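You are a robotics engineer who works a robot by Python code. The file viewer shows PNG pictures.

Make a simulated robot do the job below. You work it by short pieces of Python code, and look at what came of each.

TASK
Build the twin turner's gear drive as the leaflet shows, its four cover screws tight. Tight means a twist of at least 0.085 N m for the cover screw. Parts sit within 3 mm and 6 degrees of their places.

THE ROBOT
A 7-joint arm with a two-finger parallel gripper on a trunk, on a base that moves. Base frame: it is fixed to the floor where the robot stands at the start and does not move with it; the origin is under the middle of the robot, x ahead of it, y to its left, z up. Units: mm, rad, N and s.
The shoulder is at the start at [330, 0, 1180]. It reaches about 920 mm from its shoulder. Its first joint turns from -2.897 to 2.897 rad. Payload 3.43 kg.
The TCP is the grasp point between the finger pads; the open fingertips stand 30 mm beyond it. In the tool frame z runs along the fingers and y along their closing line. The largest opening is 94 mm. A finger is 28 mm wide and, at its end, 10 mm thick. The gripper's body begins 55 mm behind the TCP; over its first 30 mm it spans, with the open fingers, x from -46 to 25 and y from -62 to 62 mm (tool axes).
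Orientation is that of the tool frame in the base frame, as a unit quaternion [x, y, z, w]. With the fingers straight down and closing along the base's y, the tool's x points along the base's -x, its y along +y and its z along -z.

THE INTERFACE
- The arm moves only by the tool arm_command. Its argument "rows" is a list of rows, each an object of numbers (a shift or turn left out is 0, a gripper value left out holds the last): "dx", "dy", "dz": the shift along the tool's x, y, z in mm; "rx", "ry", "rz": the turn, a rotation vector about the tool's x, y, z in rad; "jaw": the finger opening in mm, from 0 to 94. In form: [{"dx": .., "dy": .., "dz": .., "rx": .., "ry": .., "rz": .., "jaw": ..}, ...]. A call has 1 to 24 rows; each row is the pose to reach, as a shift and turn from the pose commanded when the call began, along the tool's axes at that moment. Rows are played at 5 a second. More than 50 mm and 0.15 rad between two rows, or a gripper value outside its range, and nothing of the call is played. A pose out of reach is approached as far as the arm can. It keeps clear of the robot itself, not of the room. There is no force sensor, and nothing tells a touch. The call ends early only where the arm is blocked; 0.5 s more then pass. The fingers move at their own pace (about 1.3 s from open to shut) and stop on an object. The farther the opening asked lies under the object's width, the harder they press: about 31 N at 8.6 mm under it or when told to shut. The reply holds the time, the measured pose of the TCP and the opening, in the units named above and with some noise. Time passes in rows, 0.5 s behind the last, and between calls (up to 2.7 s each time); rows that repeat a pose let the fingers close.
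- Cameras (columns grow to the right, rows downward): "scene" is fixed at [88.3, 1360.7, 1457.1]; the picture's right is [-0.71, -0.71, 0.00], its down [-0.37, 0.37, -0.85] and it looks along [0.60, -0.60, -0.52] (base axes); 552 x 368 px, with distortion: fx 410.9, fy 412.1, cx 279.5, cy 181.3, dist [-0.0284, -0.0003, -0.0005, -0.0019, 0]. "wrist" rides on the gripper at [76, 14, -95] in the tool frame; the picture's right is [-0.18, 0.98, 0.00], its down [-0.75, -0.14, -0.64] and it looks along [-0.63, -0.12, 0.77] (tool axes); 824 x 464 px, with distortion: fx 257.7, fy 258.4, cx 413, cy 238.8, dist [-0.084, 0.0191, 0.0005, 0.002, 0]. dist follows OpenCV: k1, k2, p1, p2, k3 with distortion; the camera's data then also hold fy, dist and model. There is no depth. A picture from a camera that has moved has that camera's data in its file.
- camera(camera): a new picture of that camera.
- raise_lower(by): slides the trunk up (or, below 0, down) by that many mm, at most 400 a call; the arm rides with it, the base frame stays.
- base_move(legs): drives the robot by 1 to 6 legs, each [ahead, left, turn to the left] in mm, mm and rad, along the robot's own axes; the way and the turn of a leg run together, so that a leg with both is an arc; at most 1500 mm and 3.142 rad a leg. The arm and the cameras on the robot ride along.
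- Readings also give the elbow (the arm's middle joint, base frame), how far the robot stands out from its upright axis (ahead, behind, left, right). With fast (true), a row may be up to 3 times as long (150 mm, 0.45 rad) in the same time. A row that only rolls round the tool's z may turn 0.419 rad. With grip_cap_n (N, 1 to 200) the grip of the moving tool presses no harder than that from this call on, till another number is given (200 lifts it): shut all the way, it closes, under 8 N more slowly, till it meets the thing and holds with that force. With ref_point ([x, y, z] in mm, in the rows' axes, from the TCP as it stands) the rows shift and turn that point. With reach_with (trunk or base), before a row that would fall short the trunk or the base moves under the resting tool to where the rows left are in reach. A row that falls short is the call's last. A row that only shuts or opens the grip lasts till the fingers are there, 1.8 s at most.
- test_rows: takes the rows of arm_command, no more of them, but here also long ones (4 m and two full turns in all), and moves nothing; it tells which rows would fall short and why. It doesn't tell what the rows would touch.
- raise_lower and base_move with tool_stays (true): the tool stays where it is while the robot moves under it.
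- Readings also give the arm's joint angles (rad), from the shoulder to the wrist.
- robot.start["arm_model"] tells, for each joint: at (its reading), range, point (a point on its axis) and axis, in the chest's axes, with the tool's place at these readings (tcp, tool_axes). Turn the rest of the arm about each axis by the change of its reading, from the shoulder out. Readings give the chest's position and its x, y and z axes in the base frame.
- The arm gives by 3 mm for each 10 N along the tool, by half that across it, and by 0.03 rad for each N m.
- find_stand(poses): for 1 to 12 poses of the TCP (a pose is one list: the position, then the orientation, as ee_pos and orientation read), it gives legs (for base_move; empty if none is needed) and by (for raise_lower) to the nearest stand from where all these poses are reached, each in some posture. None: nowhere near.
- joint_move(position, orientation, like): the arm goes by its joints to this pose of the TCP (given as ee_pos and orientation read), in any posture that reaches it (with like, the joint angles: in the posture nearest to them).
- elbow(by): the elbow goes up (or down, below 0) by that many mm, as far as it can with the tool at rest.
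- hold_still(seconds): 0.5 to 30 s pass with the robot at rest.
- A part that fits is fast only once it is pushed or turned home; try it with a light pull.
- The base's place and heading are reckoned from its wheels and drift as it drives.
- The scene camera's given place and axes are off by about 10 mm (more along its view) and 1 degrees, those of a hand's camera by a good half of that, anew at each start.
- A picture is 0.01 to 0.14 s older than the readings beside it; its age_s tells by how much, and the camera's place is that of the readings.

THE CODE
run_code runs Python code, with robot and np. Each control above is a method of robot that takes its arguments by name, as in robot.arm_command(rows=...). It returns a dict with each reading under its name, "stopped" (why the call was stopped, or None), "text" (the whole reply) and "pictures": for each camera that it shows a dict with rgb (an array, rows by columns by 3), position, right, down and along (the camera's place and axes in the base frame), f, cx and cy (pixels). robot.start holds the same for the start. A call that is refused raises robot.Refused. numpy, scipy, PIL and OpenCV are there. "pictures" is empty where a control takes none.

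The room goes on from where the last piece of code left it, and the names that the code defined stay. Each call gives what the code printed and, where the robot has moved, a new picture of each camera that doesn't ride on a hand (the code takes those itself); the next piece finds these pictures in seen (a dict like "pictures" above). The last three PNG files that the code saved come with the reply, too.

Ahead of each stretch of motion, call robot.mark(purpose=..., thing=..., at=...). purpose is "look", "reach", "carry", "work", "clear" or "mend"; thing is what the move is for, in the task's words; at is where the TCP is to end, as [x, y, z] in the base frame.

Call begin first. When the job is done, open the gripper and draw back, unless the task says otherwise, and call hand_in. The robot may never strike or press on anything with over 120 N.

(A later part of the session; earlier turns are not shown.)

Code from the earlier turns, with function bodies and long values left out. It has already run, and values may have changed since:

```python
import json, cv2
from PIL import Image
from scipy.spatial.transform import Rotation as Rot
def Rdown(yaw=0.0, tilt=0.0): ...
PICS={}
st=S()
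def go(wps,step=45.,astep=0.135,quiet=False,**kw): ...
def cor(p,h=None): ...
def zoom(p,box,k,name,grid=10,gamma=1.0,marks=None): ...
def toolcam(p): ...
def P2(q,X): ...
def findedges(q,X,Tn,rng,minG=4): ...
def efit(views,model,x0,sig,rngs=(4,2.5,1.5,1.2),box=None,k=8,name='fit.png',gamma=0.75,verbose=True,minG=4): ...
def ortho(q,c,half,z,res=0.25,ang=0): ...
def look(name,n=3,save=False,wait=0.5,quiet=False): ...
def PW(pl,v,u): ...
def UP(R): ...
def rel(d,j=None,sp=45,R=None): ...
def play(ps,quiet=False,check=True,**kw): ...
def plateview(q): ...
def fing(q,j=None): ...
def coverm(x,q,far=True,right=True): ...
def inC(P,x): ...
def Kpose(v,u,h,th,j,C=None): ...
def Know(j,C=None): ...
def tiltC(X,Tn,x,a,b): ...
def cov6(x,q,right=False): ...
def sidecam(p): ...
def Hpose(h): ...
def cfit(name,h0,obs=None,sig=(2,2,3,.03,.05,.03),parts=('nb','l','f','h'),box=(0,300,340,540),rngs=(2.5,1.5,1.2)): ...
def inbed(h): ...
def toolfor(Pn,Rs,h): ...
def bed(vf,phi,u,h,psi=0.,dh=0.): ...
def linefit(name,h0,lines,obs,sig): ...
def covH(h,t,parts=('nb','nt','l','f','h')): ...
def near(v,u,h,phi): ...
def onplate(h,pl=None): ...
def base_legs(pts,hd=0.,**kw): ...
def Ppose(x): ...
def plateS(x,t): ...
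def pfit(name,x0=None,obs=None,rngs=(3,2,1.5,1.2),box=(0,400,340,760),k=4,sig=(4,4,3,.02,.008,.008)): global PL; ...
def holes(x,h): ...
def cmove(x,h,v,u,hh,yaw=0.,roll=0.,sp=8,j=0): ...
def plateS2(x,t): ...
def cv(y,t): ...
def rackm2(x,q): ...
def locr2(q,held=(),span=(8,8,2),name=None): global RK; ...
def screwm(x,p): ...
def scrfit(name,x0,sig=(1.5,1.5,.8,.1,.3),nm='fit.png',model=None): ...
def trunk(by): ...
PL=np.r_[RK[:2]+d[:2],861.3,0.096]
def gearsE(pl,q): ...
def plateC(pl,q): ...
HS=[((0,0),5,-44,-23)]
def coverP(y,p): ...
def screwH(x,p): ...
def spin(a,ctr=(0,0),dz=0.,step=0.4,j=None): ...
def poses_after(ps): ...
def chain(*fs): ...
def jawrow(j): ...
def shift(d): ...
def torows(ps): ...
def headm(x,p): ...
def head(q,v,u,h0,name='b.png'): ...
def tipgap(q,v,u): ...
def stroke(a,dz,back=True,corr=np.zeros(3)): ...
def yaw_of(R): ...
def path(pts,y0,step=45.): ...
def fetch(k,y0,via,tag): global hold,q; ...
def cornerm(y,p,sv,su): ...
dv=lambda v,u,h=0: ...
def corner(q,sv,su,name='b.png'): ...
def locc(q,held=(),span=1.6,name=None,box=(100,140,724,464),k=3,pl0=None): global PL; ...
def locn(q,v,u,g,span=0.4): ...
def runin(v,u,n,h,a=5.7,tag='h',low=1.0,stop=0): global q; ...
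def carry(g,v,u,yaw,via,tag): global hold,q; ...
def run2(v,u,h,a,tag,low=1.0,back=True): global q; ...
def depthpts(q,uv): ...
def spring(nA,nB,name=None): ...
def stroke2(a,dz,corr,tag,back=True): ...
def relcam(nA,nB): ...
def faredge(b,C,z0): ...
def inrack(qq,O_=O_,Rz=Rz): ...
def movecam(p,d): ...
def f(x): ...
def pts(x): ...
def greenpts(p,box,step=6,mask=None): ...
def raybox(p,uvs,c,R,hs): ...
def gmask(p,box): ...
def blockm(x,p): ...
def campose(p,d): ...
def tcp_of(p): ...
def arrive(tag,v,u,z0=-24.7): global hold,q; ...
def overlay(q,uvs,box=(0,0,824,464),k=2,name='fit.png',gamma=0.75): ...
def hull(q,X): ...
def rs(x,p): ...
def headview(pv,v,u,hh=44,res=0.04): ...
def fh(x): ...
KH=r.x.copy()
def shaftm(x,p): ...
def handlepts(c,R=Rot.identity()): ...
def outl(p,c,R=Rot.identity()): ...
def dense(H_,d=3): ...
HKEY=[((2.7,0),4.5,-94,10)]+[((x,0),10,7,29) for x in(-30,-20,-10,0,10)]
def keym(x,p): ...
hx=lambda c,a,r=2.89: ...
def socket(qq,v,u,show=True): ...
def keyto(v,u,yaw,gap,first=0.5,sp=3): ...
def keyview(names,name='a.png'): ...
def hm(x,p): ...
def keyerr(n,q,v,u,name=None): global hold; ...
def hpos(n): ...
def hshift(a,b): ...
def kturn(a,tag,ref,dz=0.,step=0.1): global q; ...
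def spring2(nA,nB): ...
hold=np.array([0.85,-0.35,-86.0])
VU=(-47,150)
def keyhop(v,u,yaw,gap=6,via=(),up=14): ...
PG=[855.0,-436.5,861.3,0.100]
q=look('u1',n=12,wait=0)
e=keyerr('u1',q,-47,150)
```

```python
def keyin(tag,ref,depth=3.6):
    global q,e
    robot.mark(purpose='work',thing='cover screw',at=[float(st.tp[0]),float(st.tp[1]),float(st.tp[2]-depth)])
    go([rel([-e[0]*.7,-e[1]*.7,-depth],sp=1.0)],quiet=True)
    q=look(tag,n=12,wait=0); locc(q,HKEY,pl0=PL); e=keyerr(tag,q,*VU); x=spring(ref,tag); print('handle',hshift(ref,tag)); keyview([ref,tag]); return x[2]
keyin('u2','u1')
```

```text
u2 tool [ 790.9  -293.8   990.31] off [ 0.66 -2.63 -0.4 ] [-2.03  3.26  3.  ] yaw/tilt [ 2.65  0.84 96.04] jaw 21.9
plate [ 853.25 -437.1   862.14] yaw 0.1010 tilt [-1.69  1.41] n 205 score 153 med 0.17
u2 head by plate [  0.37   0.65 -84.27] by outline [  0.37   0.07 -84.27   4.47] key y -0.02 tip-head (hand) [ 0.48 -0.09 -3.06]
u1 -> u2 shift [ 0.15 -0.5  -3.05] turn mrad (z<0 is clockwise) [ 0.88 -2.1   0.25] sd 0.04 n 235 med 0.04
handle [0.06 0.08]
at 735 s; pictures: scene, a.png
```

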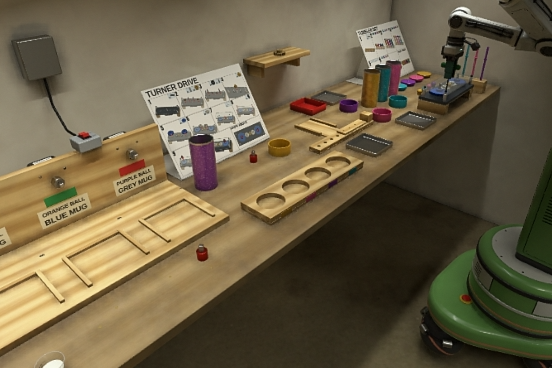

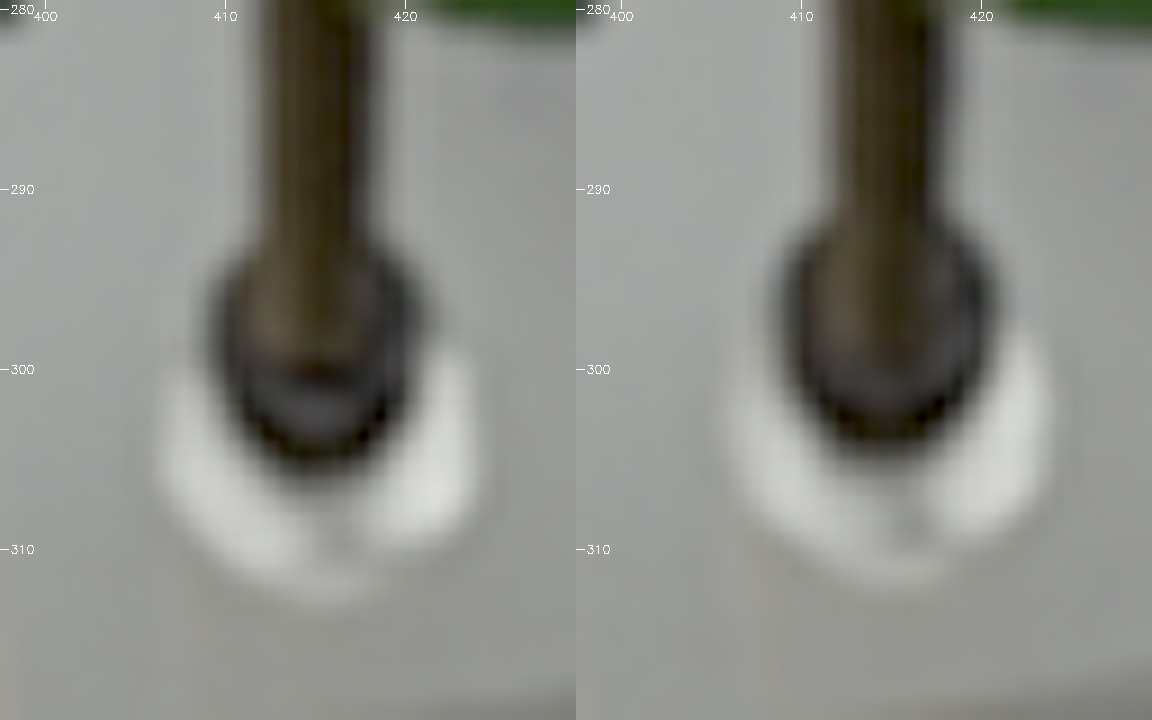

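```python
def tighten(pre,ref,steps=(0.62,0.22,0.2,0.16,0.16,0.16,0.16)):
    global q
    hold[0]=0.5; j0=PICS[ref]['jaw']
    for i,a in enumerate(steps):
        tag='%s%d'%(pre,i); kturn(a,tag,ref,dz=-0.6 if i==0 else -0.1,step=0.09)
        if st.r['grip_width']>=j0+0.45 or hshift(ref,tag)[0]>2.2: break
    Image.fromarray(np.hstack([zoom(n,(385,190,480,320),6,None,gamma=0.6) for n in(ref,tag)])).save('a.png'); return tag
last=tighten('ua','u2')
```

```text
ua0 yaw -0.53 jaw 21.9 handle px [0.79 0.05] read yaw less commanded 5.0 off [ 1.15 -2.2   1.55]
ua1 yaw -0.75 jaw 21.9 handle px [ 0.38 -0.23] read yaw less commanded 8.8 off [ 1.53 -2.84  1.03]
ua2 yaw -0.95 jaw 21.9 handle px [-0.34 -0.06] read yaw less commanded 4.0 off [ 1.91 -1.8  -0.09]
ua3 yaw -1.11 jaw 21.9 handle px [-0.22 -0.54] read yaw less commanded 3.5 off [ 2.24 -2.22  0.05]
ua4 yaw -1.27 jaw 22.0 handle px [ 0.25 -0.83] read yaw less commanded 3.5 off [ 1.99 -1.57  0.26]
ua5 yaw -1.43 jaw 22.4 handle px [ 0.56 -1.44] read yaw less commanded 6.7 off [ 1.2  -1.4  -0.19]
at 741 s; pictures: scene, a.png
```

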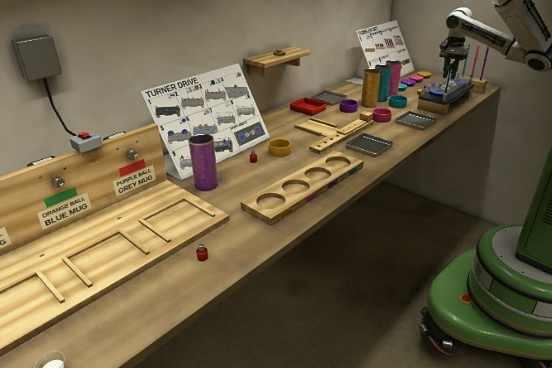

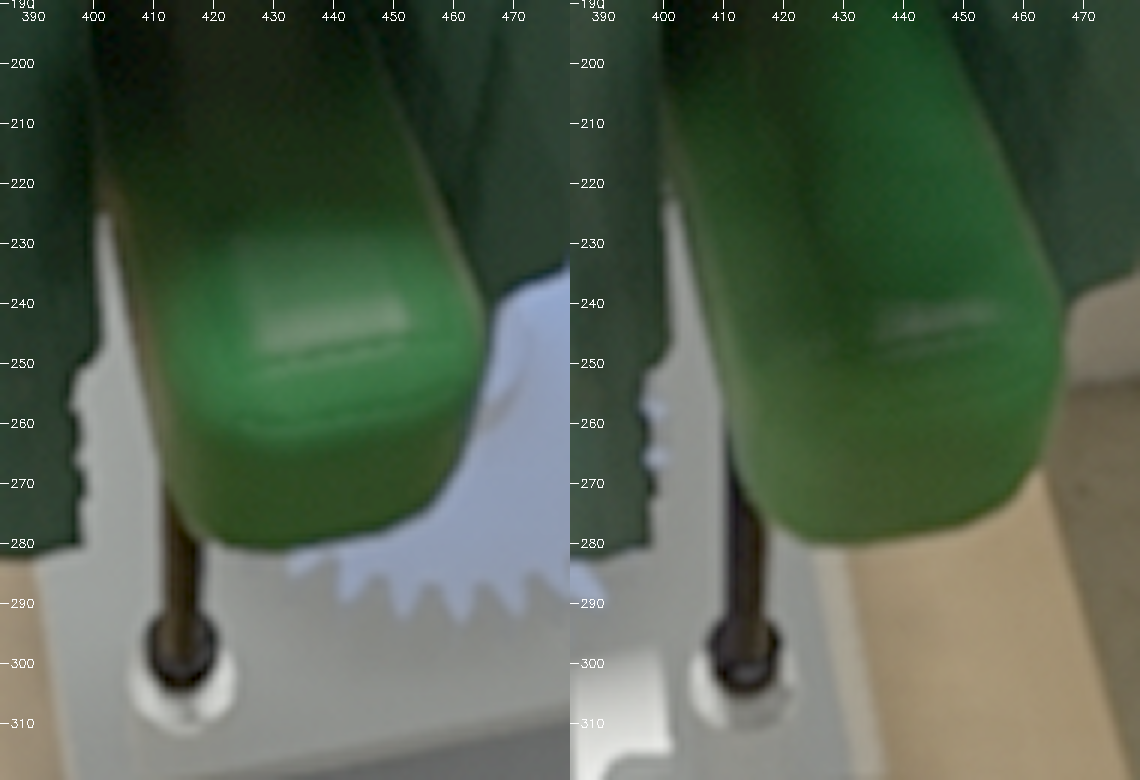

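```python
kturn(0.16,'ua6','u2',step=0.08); spring2('ua4','ua5'); spring2('ua5','ua6')
Image.fromarray(np.hstack([zoom(n,(385,190,480,320),6,None,gamma=0.6) for n in('u2','ua5','ua6')])).save('a.png')
```

```text
ua6 yaw -1.59 jaw 22.4 handle px [ 1.26 -1.35] read yaw less commanded 7.1 off [ 0.35 -1.22 -0.68]
ua4 -> ua5 shift [ 0.66  0.01 -0.33] turn -156.0, commanded -160.0, lag gained 4.0 mrad n 167 med 0.12
ua5 -> ua6 shift [ 0.54  0.11 -0.42] turn -158.4, commanded -160.0, lag gained 1.6 mrad n 142 med 0.10
at 741 s; pictures: scene, a.png
```

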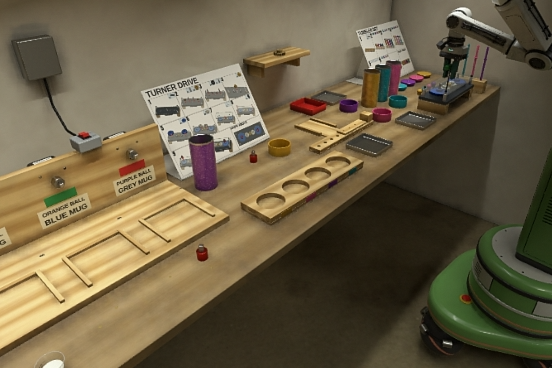

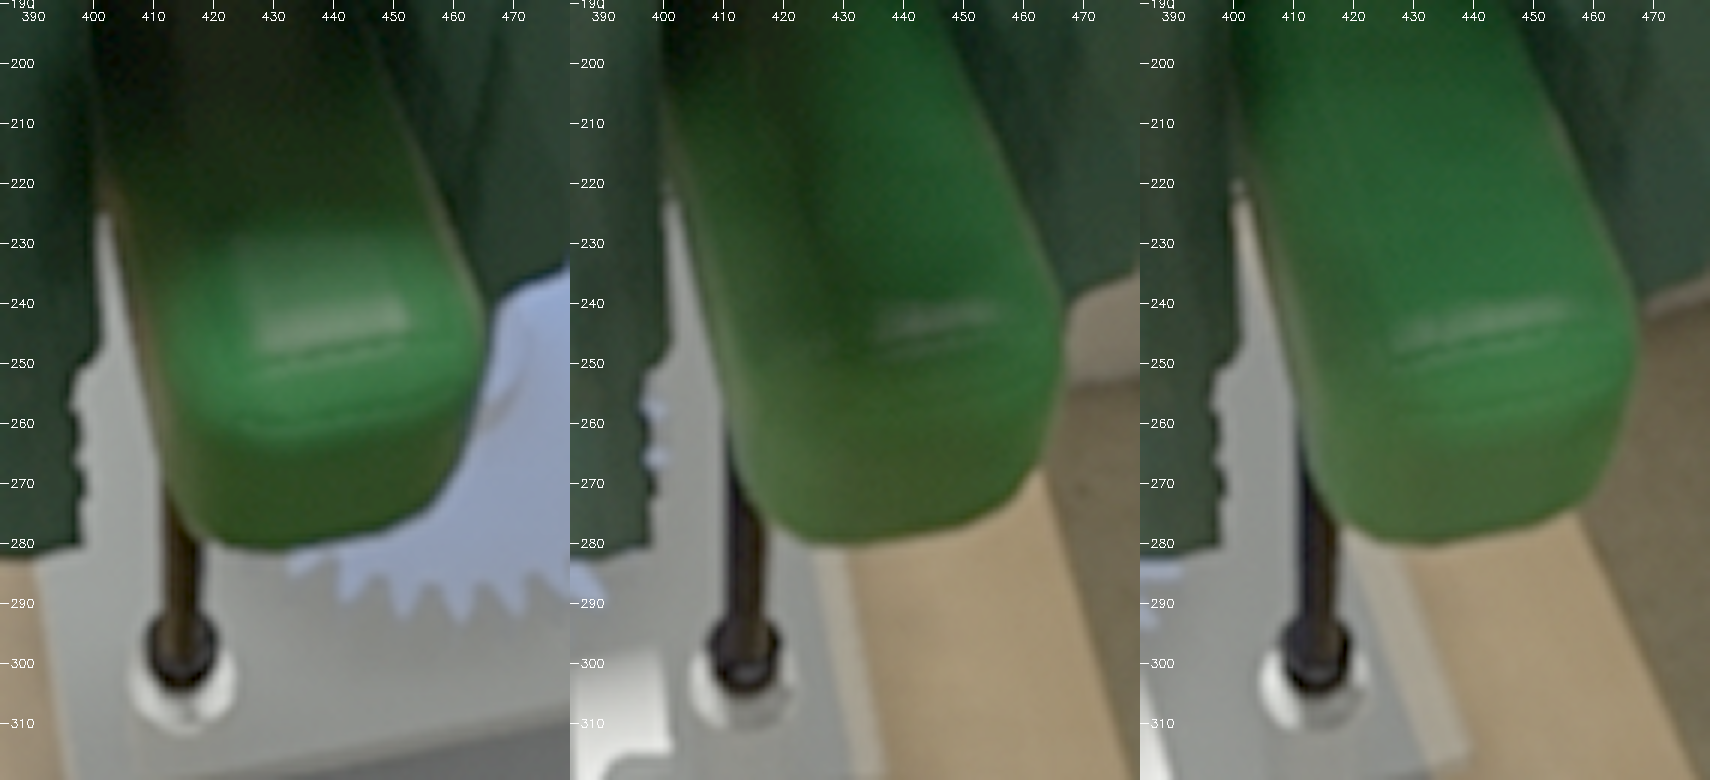

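```python
kturn(0.17,'ua7','u2',step=0.085); spring2('ua6','ua7')
def easeback(last,tag,ref):
    global q
    play(spin(-0.09,hold[:2],step=0.045),quiet=True); q=look(tag,n=10,quiet=True,wait=0); print('jaw',st.r['grip_width'],hshift(ref,tag)); spring2(last,tag)
    Image.fromarray(np.hstack([zoom(n,(385,190,480,320),6,None,gamma=0.6) for n in(ref,last,tag)])).save('a.png')
if hshift('u2','ua7')[0]>2.0 or st.r['grip_width']>22.55: easeback('ua7','ua8','u2')
```

```text
ua7 yaw -1.76 jaw 22.4 handle px [ 1.65 -1.35] read yaw less commanded 3.6 off [ 1.44 -2.95 -0.2 ]
ua6 -> ua7 shift [ 0.08 -0.6  -0.4 ] turn -172.9, commanded -170.0, lag gained -2.9 mrad n 198 med 0.12
at 742 s; pictures: scene
```

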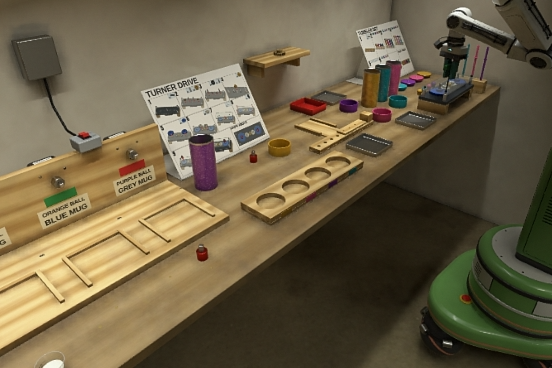

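```python
def handlem(x,p):
    "outline of the handle's near end: centre x,y,z and turn about the shaft"
    R=Rot.from_euler('z',x[3]); c=np.array(x[:3]); hs=KH[3:6]-KH[6]; r=KH[6]+x[4]
    Pn=np.concatenate([np.array([a,b,cc])*hs for a in(-1,1) for b in(-1,1) for cc in(-1,1)]).reshape(8,3)
    out=[];Tn=[]
    for (i0,i1,f,s) in HSEG:
        A=R.apply(Pn[i0])+c; B=R.apply(Pn[i1])+c; n=np.cross(A-p['position'],B-A); n/=np.linalg.norm(n); n*=np.sign(n@((A+B)/2-c))
        for t_ in f: out.append(A+(B-A)*t_+n*r); Tn.append((B-A)/np.linalg.norm(B-A))
    return np.array(out),np.array(Tn)
# corners: index = 4*(x>0)+2*(y>0)+(z>0); the camera is on the -x side, +y is the picture's left
HSEG=[(2,6,np.linspace(0.02,0.22,6),1),(0,2,np.linspace(0.1,0.9,4),1),(0,1,np.linspace(0.05,0.9,5),1)]
def twist(n,name=None):
    x=efit([toolcam(n)],handlem,[2.6,-0.3,18,0,0],[.01,.01,1,.05,.3],rngs=(4,2,1.2),name=name,k=10,verbose=False); return x
for n in ['t8']+['t%d'%i for i in range(13,21)]+['u2']+['ua%d'%i for i in range(8)]:
    x=twist(n,'a.png' if n=='ua7' else None); xk=efit([toolcam(n)],keym,[0.6,-.3,-92.4,0,2.4],[.01,1,.01,.004,.3],rngs=(2,1.2),name=None,verbose=False)
    print(n,PICS[n]['jaw'],'twist %.1f mrad  z %.2f  tip y %.2f'%(x[3]*1000,x[2],xk[1]))
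```

```text
t8 22.2 twist -4.4 mrad  z 19.58  tip y -0.20
t13 22.2 twist 2.3 mrad  z 19.30  tip y -0.33
t14 22.3 twist 6.1 mrad  z 19.39  tip y -0.11
t15 22.3 twist 12.0 mrad  z 19.30  tip y -0.06
t16 22.4 twist 14.6 mrad  z 19.48  tip y -0.37
t17 22.6 twist 25.2 mrad  z 19.42  tip y -0.58
t18 22.7 twist 32.9 mrad  z 19.41  tip y -0.31
t19 23.0 twist 22.4 mrad  z 18.26  tip y -0.13
t20 21.9 twist 3.5 mrad  z 18.65  tip y -0.28
u2 21.9 twist -3.8 mrad  z 17.19  tip y 0.03
ua0 21.9 twist -4.5 mrad  z 17.52  tip y 0.76
ua1 21.9 twist -8.1 mrad  z 17.36  tip y -0.57
ua2 21.9 twist -3.7 mrad  z 17.55  tip y 0.79
ua3 21.9 twist 1.3 mrad  z 17.60  tip y 0.43
ua4 22.0 twist 3.7 mrad  z 17.81  tip y 0.76
ua5 22.4 twist 4.6 mrad  z 17.54  tip y 0.76
ua6 22.4 twist 9.1 mrad  z 17.64  tip y 0.61
ua7 22.4 twist 14.7 mrad  z 17.71  tip y 0.71
at 742 s; pictures: a.png
```

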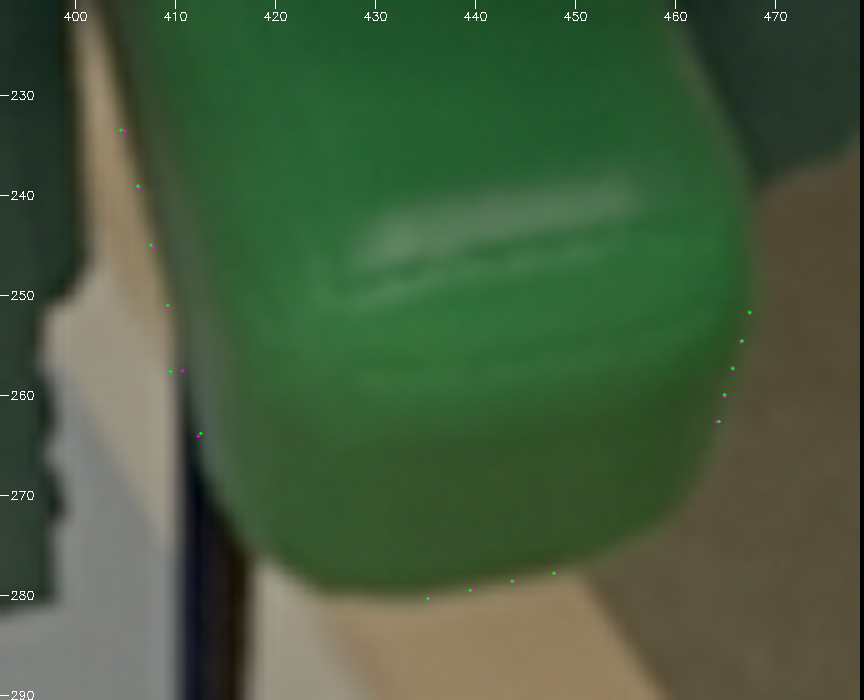

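```python
def twist(n,name=None):
    best=None
    for a0 in(0,0.02,0.04,0.06):
        t=toolcam(n); x=efit([t],handlem,[2.6,-0.3,18.3,a0,0],[.01,.01,1.5,.05,.2],rngs=(2.5,1.5,1.2),name=None,verbose=False)
        X,Tn=handlem(x,t); E=findedges(t,X,Tn,1.2); r=((P2(t,X)-E[0])*E[1]).sum(1); sc=(E[2]*np.exp(-r**2/.3)).sum()
        if best is None or sc>best[0]: best=(sc,x)
    return best[1]
print(twist('t19')[3])
kturn(0.32,'ua8','u2',step=0.08); tw=twist('ua8')[3]*1000+4; print('twist',tw)
if tw>28: easeback('ua8','ua9','u2'); print(twist('ua9'))
```

```text
0.046600483938093545
ua8 yaw -2.08 jaw 22.5 handle px [ 2.66 -1.42] read yaw less commanded 10.7 off [ 2.25 -1.65 -0.18]
twist 27.17468453156175
at 743 s; pictures: scene
```

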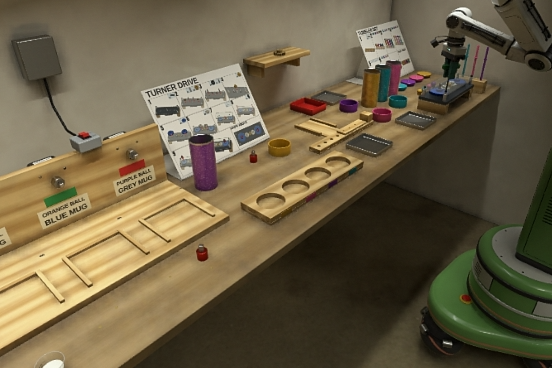

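```python
spring2('ua7','ua8'); easeback('ua8','ua9','u2'); print(twist('ua9'))
```

```text
ua7 -> ua8 shift [ 0.34 -0.29 -0.79] turn -312.0, commanded -320.0, lag gained 8.0 mrad n 87 med 0.10
jaw 22.0 [ 0.78 -1.3 ]
ua8 -> ua9 shift [ 0.4  -0.66 -0.18] turn 78.8, commanded 90.0, lag gained -11.2 mrad n 267 med 0.10
[ 2.6  -0.3  17.72 -0.    0.35]
at 744 s; pictures: scene, a.png
```

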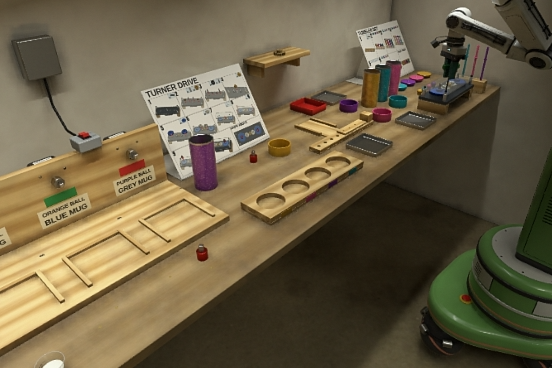

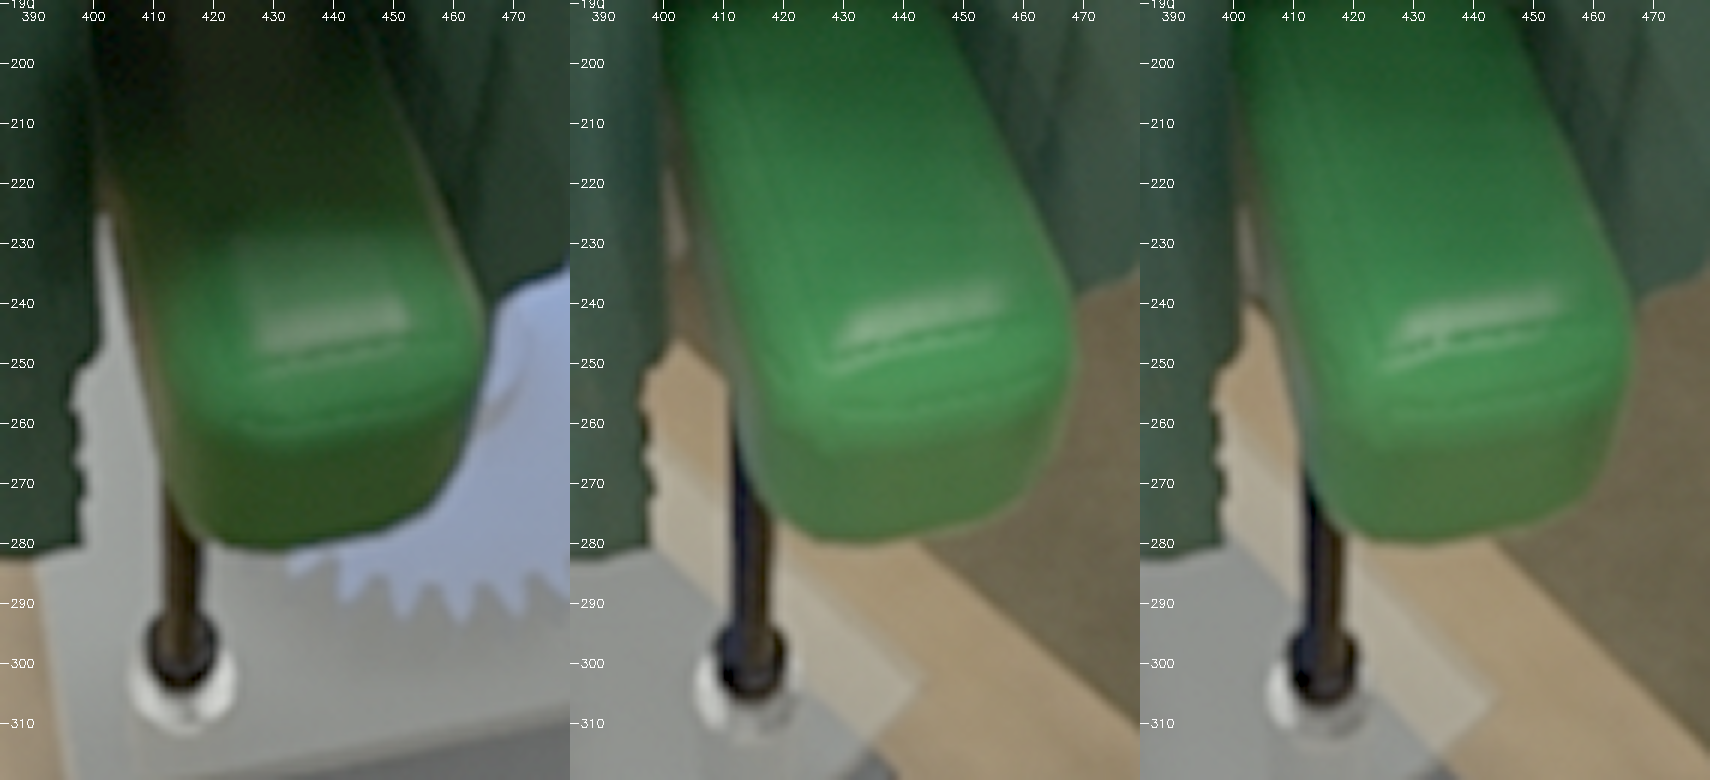

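```python
def tipnow(n):
    global hold
    t=toolcam(n); zt=twist(n)[2]-104.8
    x=efit([t],hm,[0,0,zt+3,4.5],[2,1,.02,.1],rngs=(2.5,1.8,1.2,1.0),name='b.png',k=20,gamma=.55,box=(14,16),verbose=False); print('head in hand',x); hold=np.array([x[0],x[1],zt])
tipnow('ua9')
qn=cor('n1B'); locc(qn,HS,pl0=PG,span=2.5); qa=cor('n1A'); locc(qa,HS,pl0=PG,span=2.5)
Image.fromarray(np.hstack([socket(qn,47,-150),socket(qa,47,-150)])).save('a.png')
```

```text
head in hand [ -1.5    0.27 -84.08   4.44]
plate [ 856.43 -437.28  859.9 ] yaw 0.0982 tilt [7.04 3.14] n 285 score 206 med 0.20
plate [ 854.56 -438.36  859.97] yaw 0.0979 tilt [6.9  0.09] n 280 score 201 med 0.20
at 744 s; pictures: b.png, a.png
```

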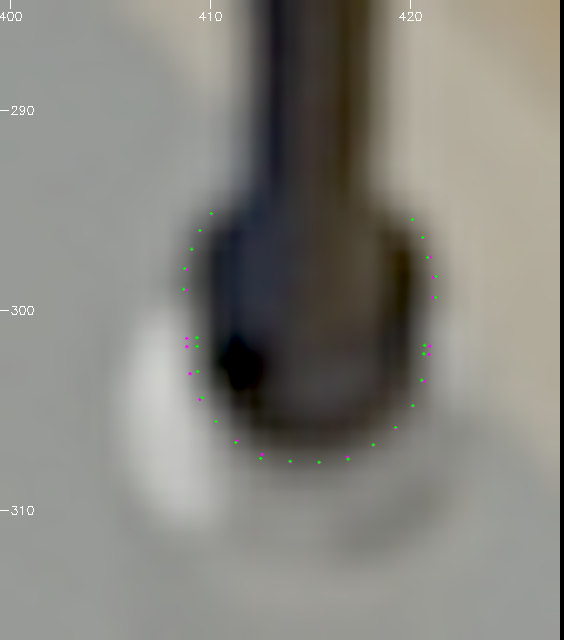

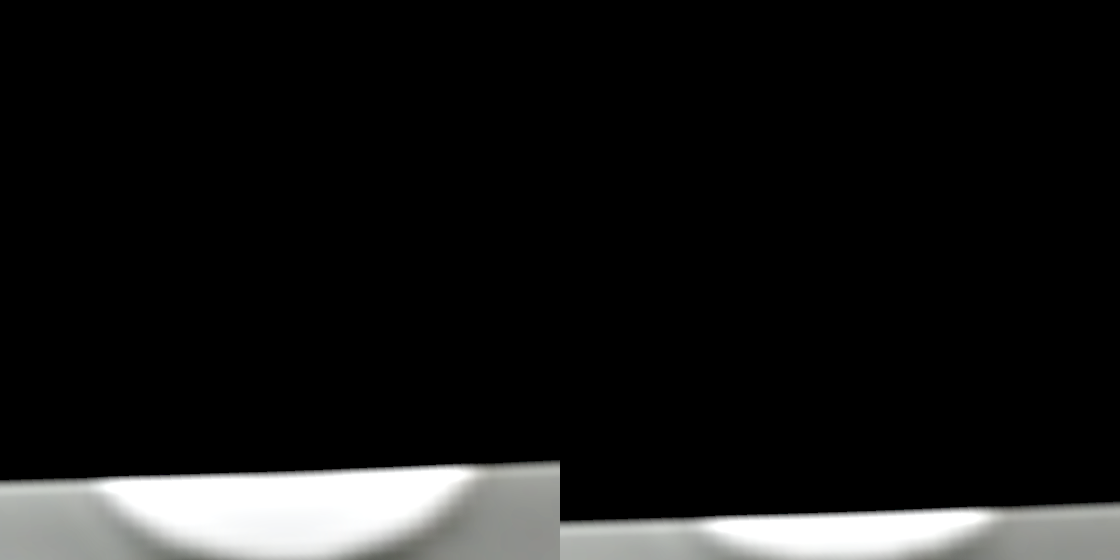

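```python
def socket2(qq,v,u,lo=None):
    pv=plateview(qq); im=ortho(pv,np.array([v,u],float),7,44,res=0.03).astype(np.float32).mean(2); m=im.shape[0]//2; c=im[m-110:m+110,m-110:m+110]
    im=im+1.0*(im-cv2.GaussianBlur(im,(0,0),18)); a,b=np.percentile(c,1)-4,np.percentile(c,99)+8
    return np.clip((im-a)/(b-a)*255,0,255).astype(np.uint8)
ims=[]
for n in('md','mdB','n0'):
    qq=cor(n); locc(qq,HS,pl0=PG,span=2); ims.append(socket2(qq,47,-150))
qq=cor('n0'); locc(qq,HS,pl0=PG,span=2)
ims2=[socket2(qq,-47,-150),socket2(qn,-47,-150),socket2(q_md,-47,-150)]
Image.fromarray(np.vstack([np.hstack(ims),np.hstack(ims2)])).save('a.png')
```

```text
plate [ 854.53 -438.47  861.25] yaw 0.0977 tilt [-3.14 -0.7 ] n 285 score 204 med 0.20
plate [ 854.03 -439.2   862.58] yaw 0.0988 tilt [ 3.54 -5.23] n 129 score 94 med 0.17
plate [ 852.56 -436.34  860.04] yaw 0.1001 tilt [-5.57 -6.24] n 197 score 140 med 0.20
plate [ 852.56 -436.34  860.04] yaw 0.1001 tilt [-5.57 -6.24] n 197 score 140 med 0.20
at 744 s; pictures: a.png
```

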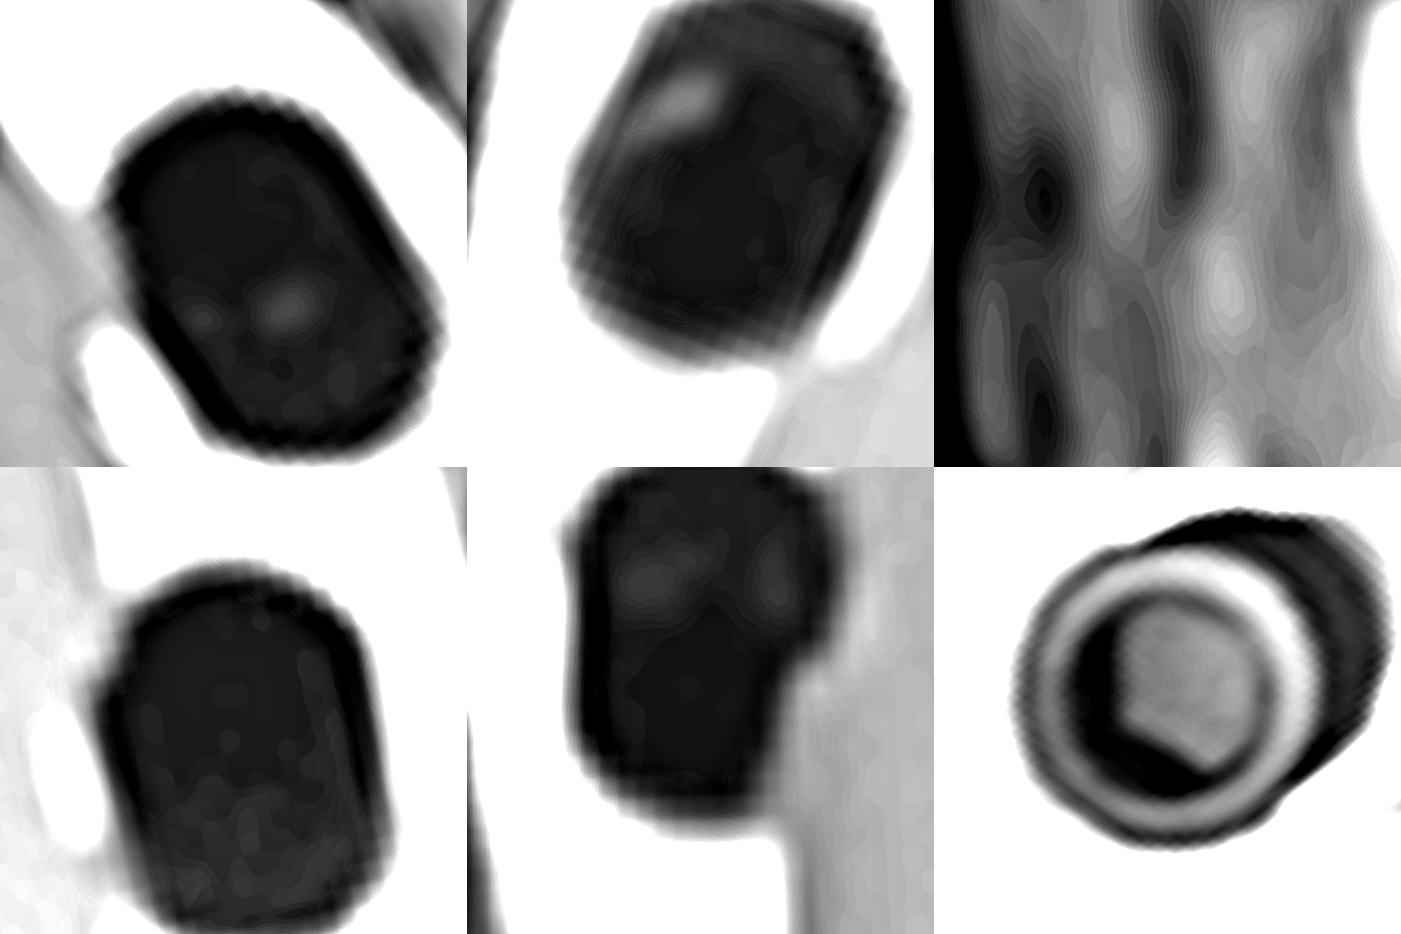

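```python
VU=(47,-150); Pa=PW(PG,47,-150+62); Pf=PW(PG,47,-150)
robot.mark(purpose='carry',thing='hex key',at=[float(Pf[0]),float(Pf[1]),998])
p=st.p+st.op; y0=yaw_of(st.oR*st.R); Pm=PW(PG,-15,95-60)
ps=path([(p+[0,0,5],y0,0,2.5),(p+[0,0,14],y0+.1,0,9),((Pm[0],Pm[1],1012),-0.3,0,40),((Pa[0],Pa[1],1006),1.45,0,40)],y0); print(len(ps))
play(ps); q=look('v0',n=14,wait=0); locc(q,HKEY,pl0=PG,name='b.png')
Image.fromarray(np.hstack([socket2(q,47,-150),socket2(q,-47,-150)])).save('a.png')
```

```text
28
t 750.7 tcp [ 910.5 -517.3 1006.8] err [ 1.95 -1.18  0.8 ] rerr(mrad) [3.03 2.29 1.69] jaw 22.0 stop None
  q [-1.347, -1.028, 1.618, 1.707, 1.04, -1.676, -1.574] elbow [595.9, -377.5, 1195.3] base [300.8, -62.6, 0.006] trunk [-580.0, 30.0]
v0 tool [ 910.33 -518.14 1005.31] off [ 1.78 -2.02 -0.7 ] [2.56 1.97 0.22] yaw/tilt [  -0.62   -8.66 1447.66] jaw 22.0
plate [ 854.94 -437.15  860.83] yaw 0.0982 tilt [-3.01 -2.71] n 316 score 230 med 0.20
at 751 s; pictures: scene, b.png, a.png
```

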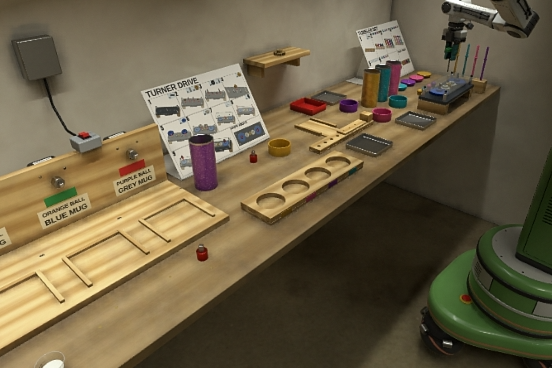

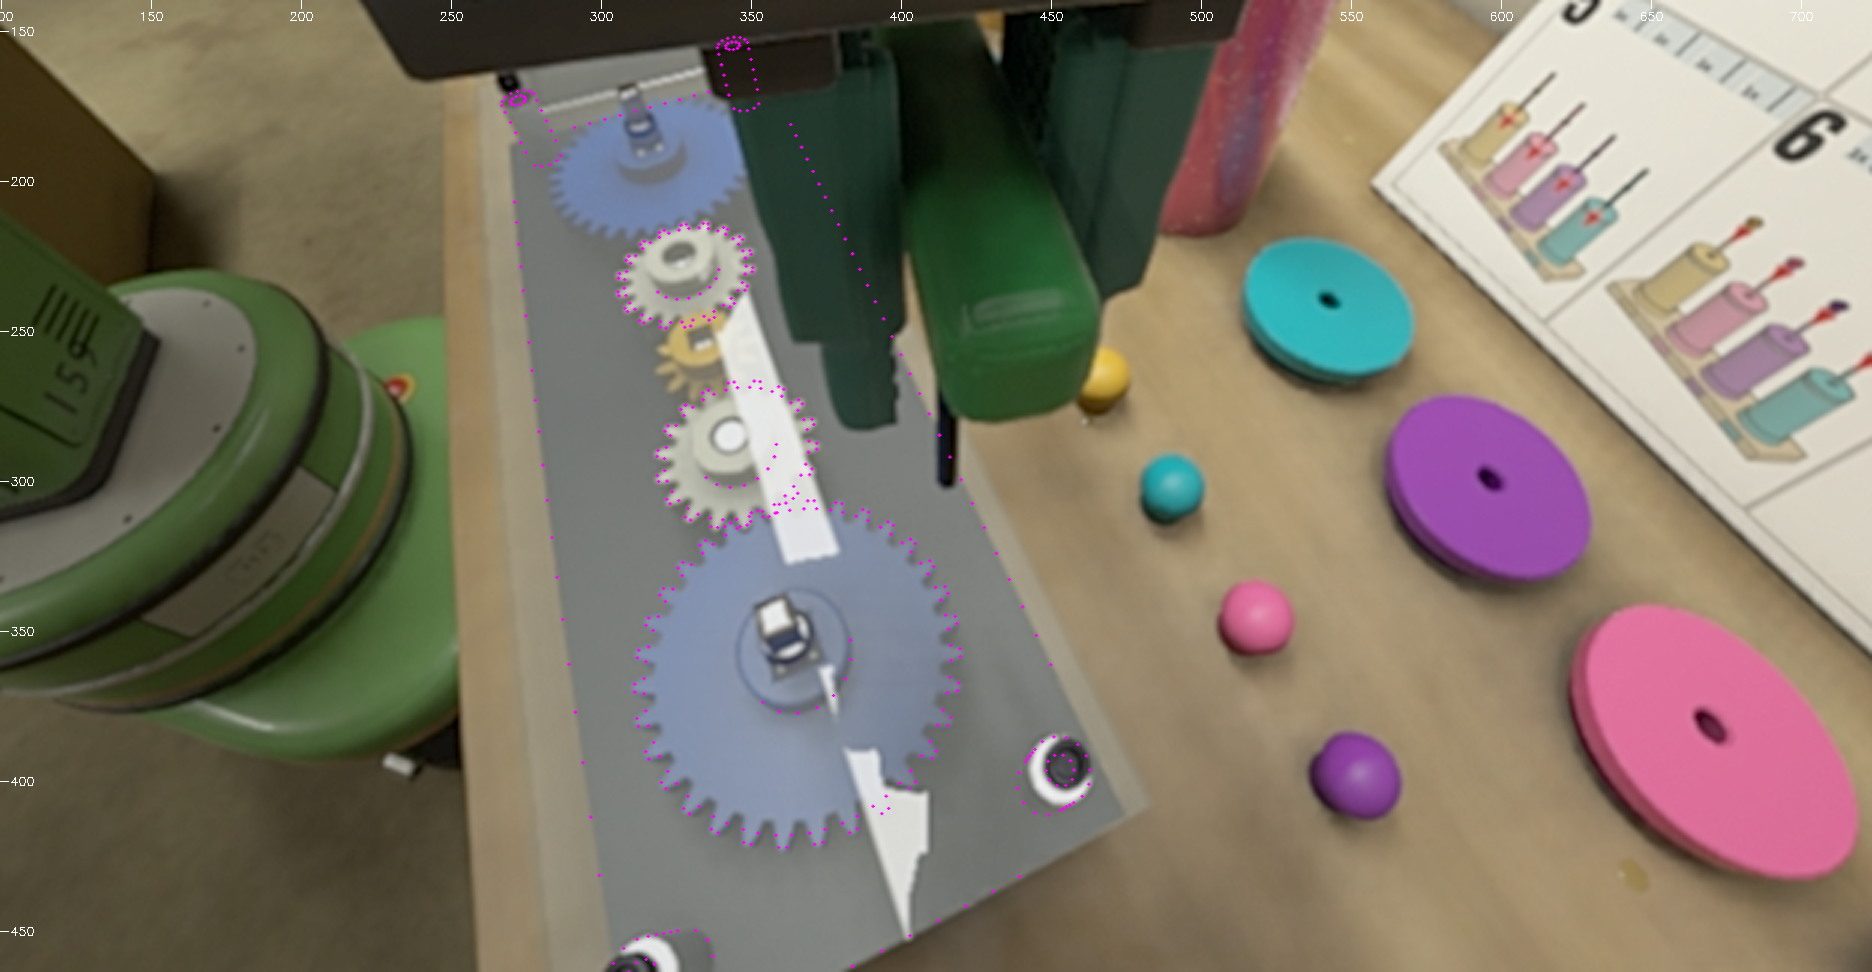

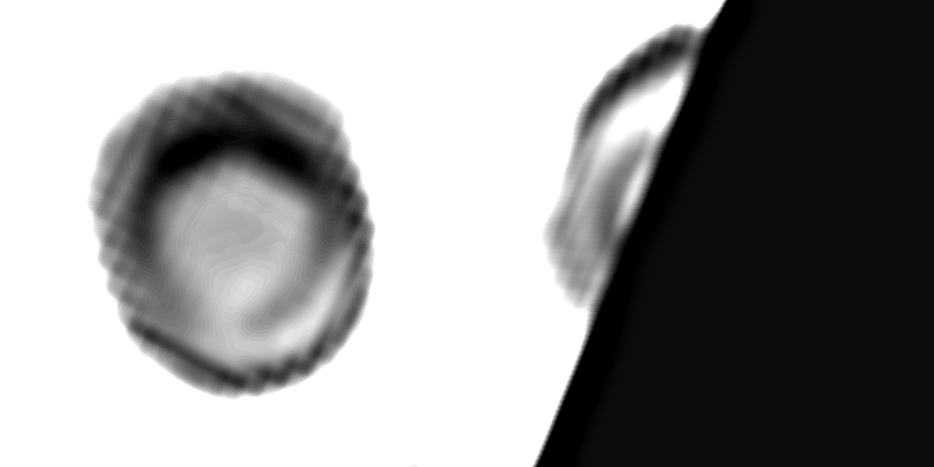

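```python
hold[2]=twist('v0')[2]-104.8; print(hold)
def keyto(v,u,yaw,gap):
    dy=(yaw-yaw_of(st.tR)+np.pi)%(2*np.pi)-np.pi; Rr=Rot.from_euler('z',dy)
    e=st.tp+UP(Rr*st.tR).apply(hold)-q['at'](v,u,44); R=Rr*st.R
    go([rel([-e[0],-e[1],-e[2]+gap+3],sp=12,R=R),rel([-e[0],-e[1],-e[2]+gap],sp=3,R=R)],quiet=True)
keyto(47,-150,0.654,3.5)
q=look('v1',n=14,wait=0); locc(q,HKEY,pl0=PL); e=keyerr('v1',q,47,-150); keyview(['u1','v0','v1'])
Image.fromarray(socket2(q,-47,-150)).save('b.png')
```

```text
[ -1.5    0.27 -86.85]
v1 tool [ 918.85 -581.29  994.17] off [ 3.02 -1.72 -1.77] [-3.63  8.15  3.67] yaw/tilt [ -7.42   3.29 657.47] jaw 22.0
plate [ 856.04 -436.17  860.49] yaw 0.0984 tilt [-5.77  0.93] n 395 score 287 med 0.20
v1 head by plate [ -1.03   0.96 -89.94] by outline [ -0.96   0.99 -89.94   4.48] key y 0.28 tip-head (hand) [-0.55 -0.71  3.09]
at 753 s; pictures: scene, a.png, b.png
```

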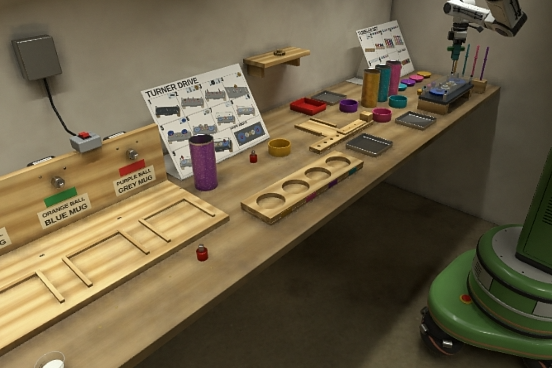

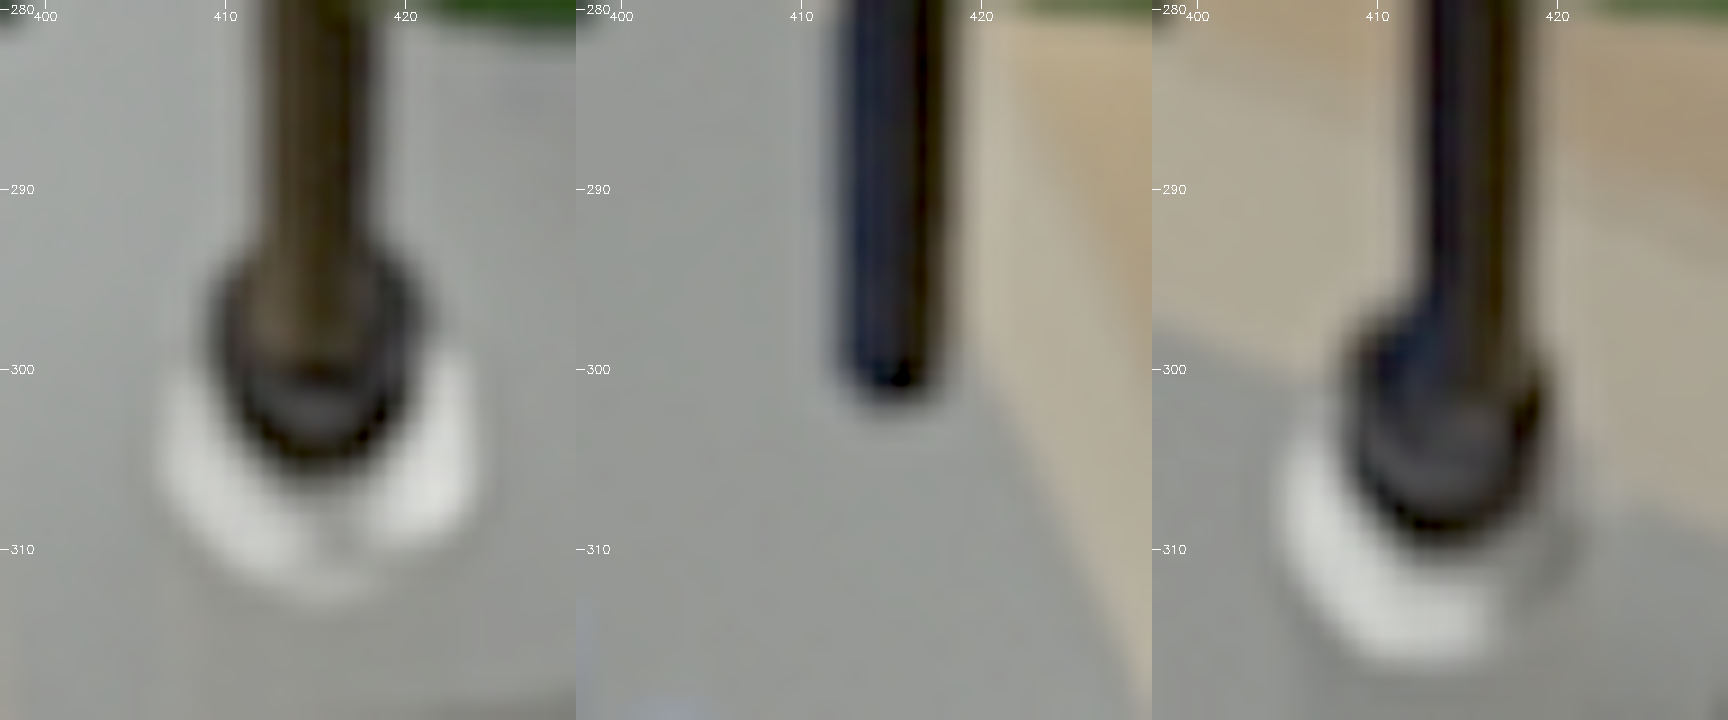

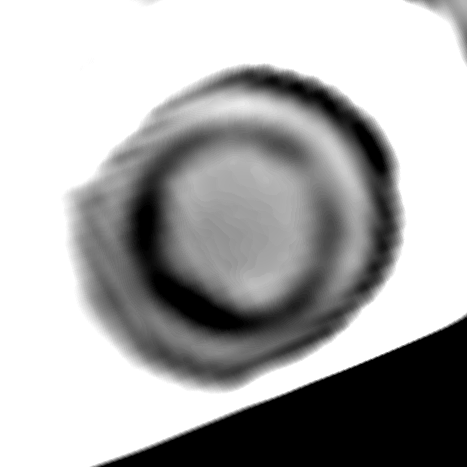

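```python
hold[0]=-1.3; e=UP(st.tR).apply([-0.35,-0.71,3.09])
go([rel([-e[0],-e[1],-1.3],sp=2),rel([-e[0],-e[1],-2.4],sp=2)],quiet=True)
q=look('v2',n=12,wait=0); locc(q,HKEY,pl0=PL); e=keyerr('v2',q,47,-150); keyview(['u1','v2'],'b.png')
if np.hypot(e[0],e[1])<0.65: keyin('v3','v2',depth=3.5+e[2])
```

```text
v2 tool [ 917.58 -580.01  992.53] off [ 1.91 -1.19 -1.02] [-1.88  8.27  5.36] yaw/tilt [ -5.69   2.82 659.16] jaw 22.0
plate [ 854.68 -436.33  861.02] yaw 0.0994 tilt [-3.96  0.51] n 383 score 282 med 0.20
v2 head by plate [ -1.66  -0.08 -87.68] by outline [ -1.66  -0.11 -87.68   4.52] key y 0.24 tip-head (hand) [0.36 0.35 0.83]
v3 tool [ 916.84 -581.72  989.53] off [ 1.23 -2.55  0.31] [-2.41  7.9   4.42] yaw/tilt [ -6.33   2.65 658.22] jaw 22.0
plate [ 853.69 -437.33  861.87] yaw 0.0988 tilt [-7.02 -0.5 ] n 319 score 233 med 0.20
v3 head by plate [ -1.71   0.18 -83.86] by outline [ -1.75   0.17 -83.86   4.49] key y 0.33 tip-head (hand) [ 0.45  0.15 -2.99]
v2 -> v3 shift [ 0.33 -0.32 -3.76] turn mrad (z<0 is clockwise) [ 0.91  1.81 -0.59] sd 0.03 n 350 med 0.05
handle [-0.1  -0.02]
at 755 s; pictures: scene, b.png, a.png
```

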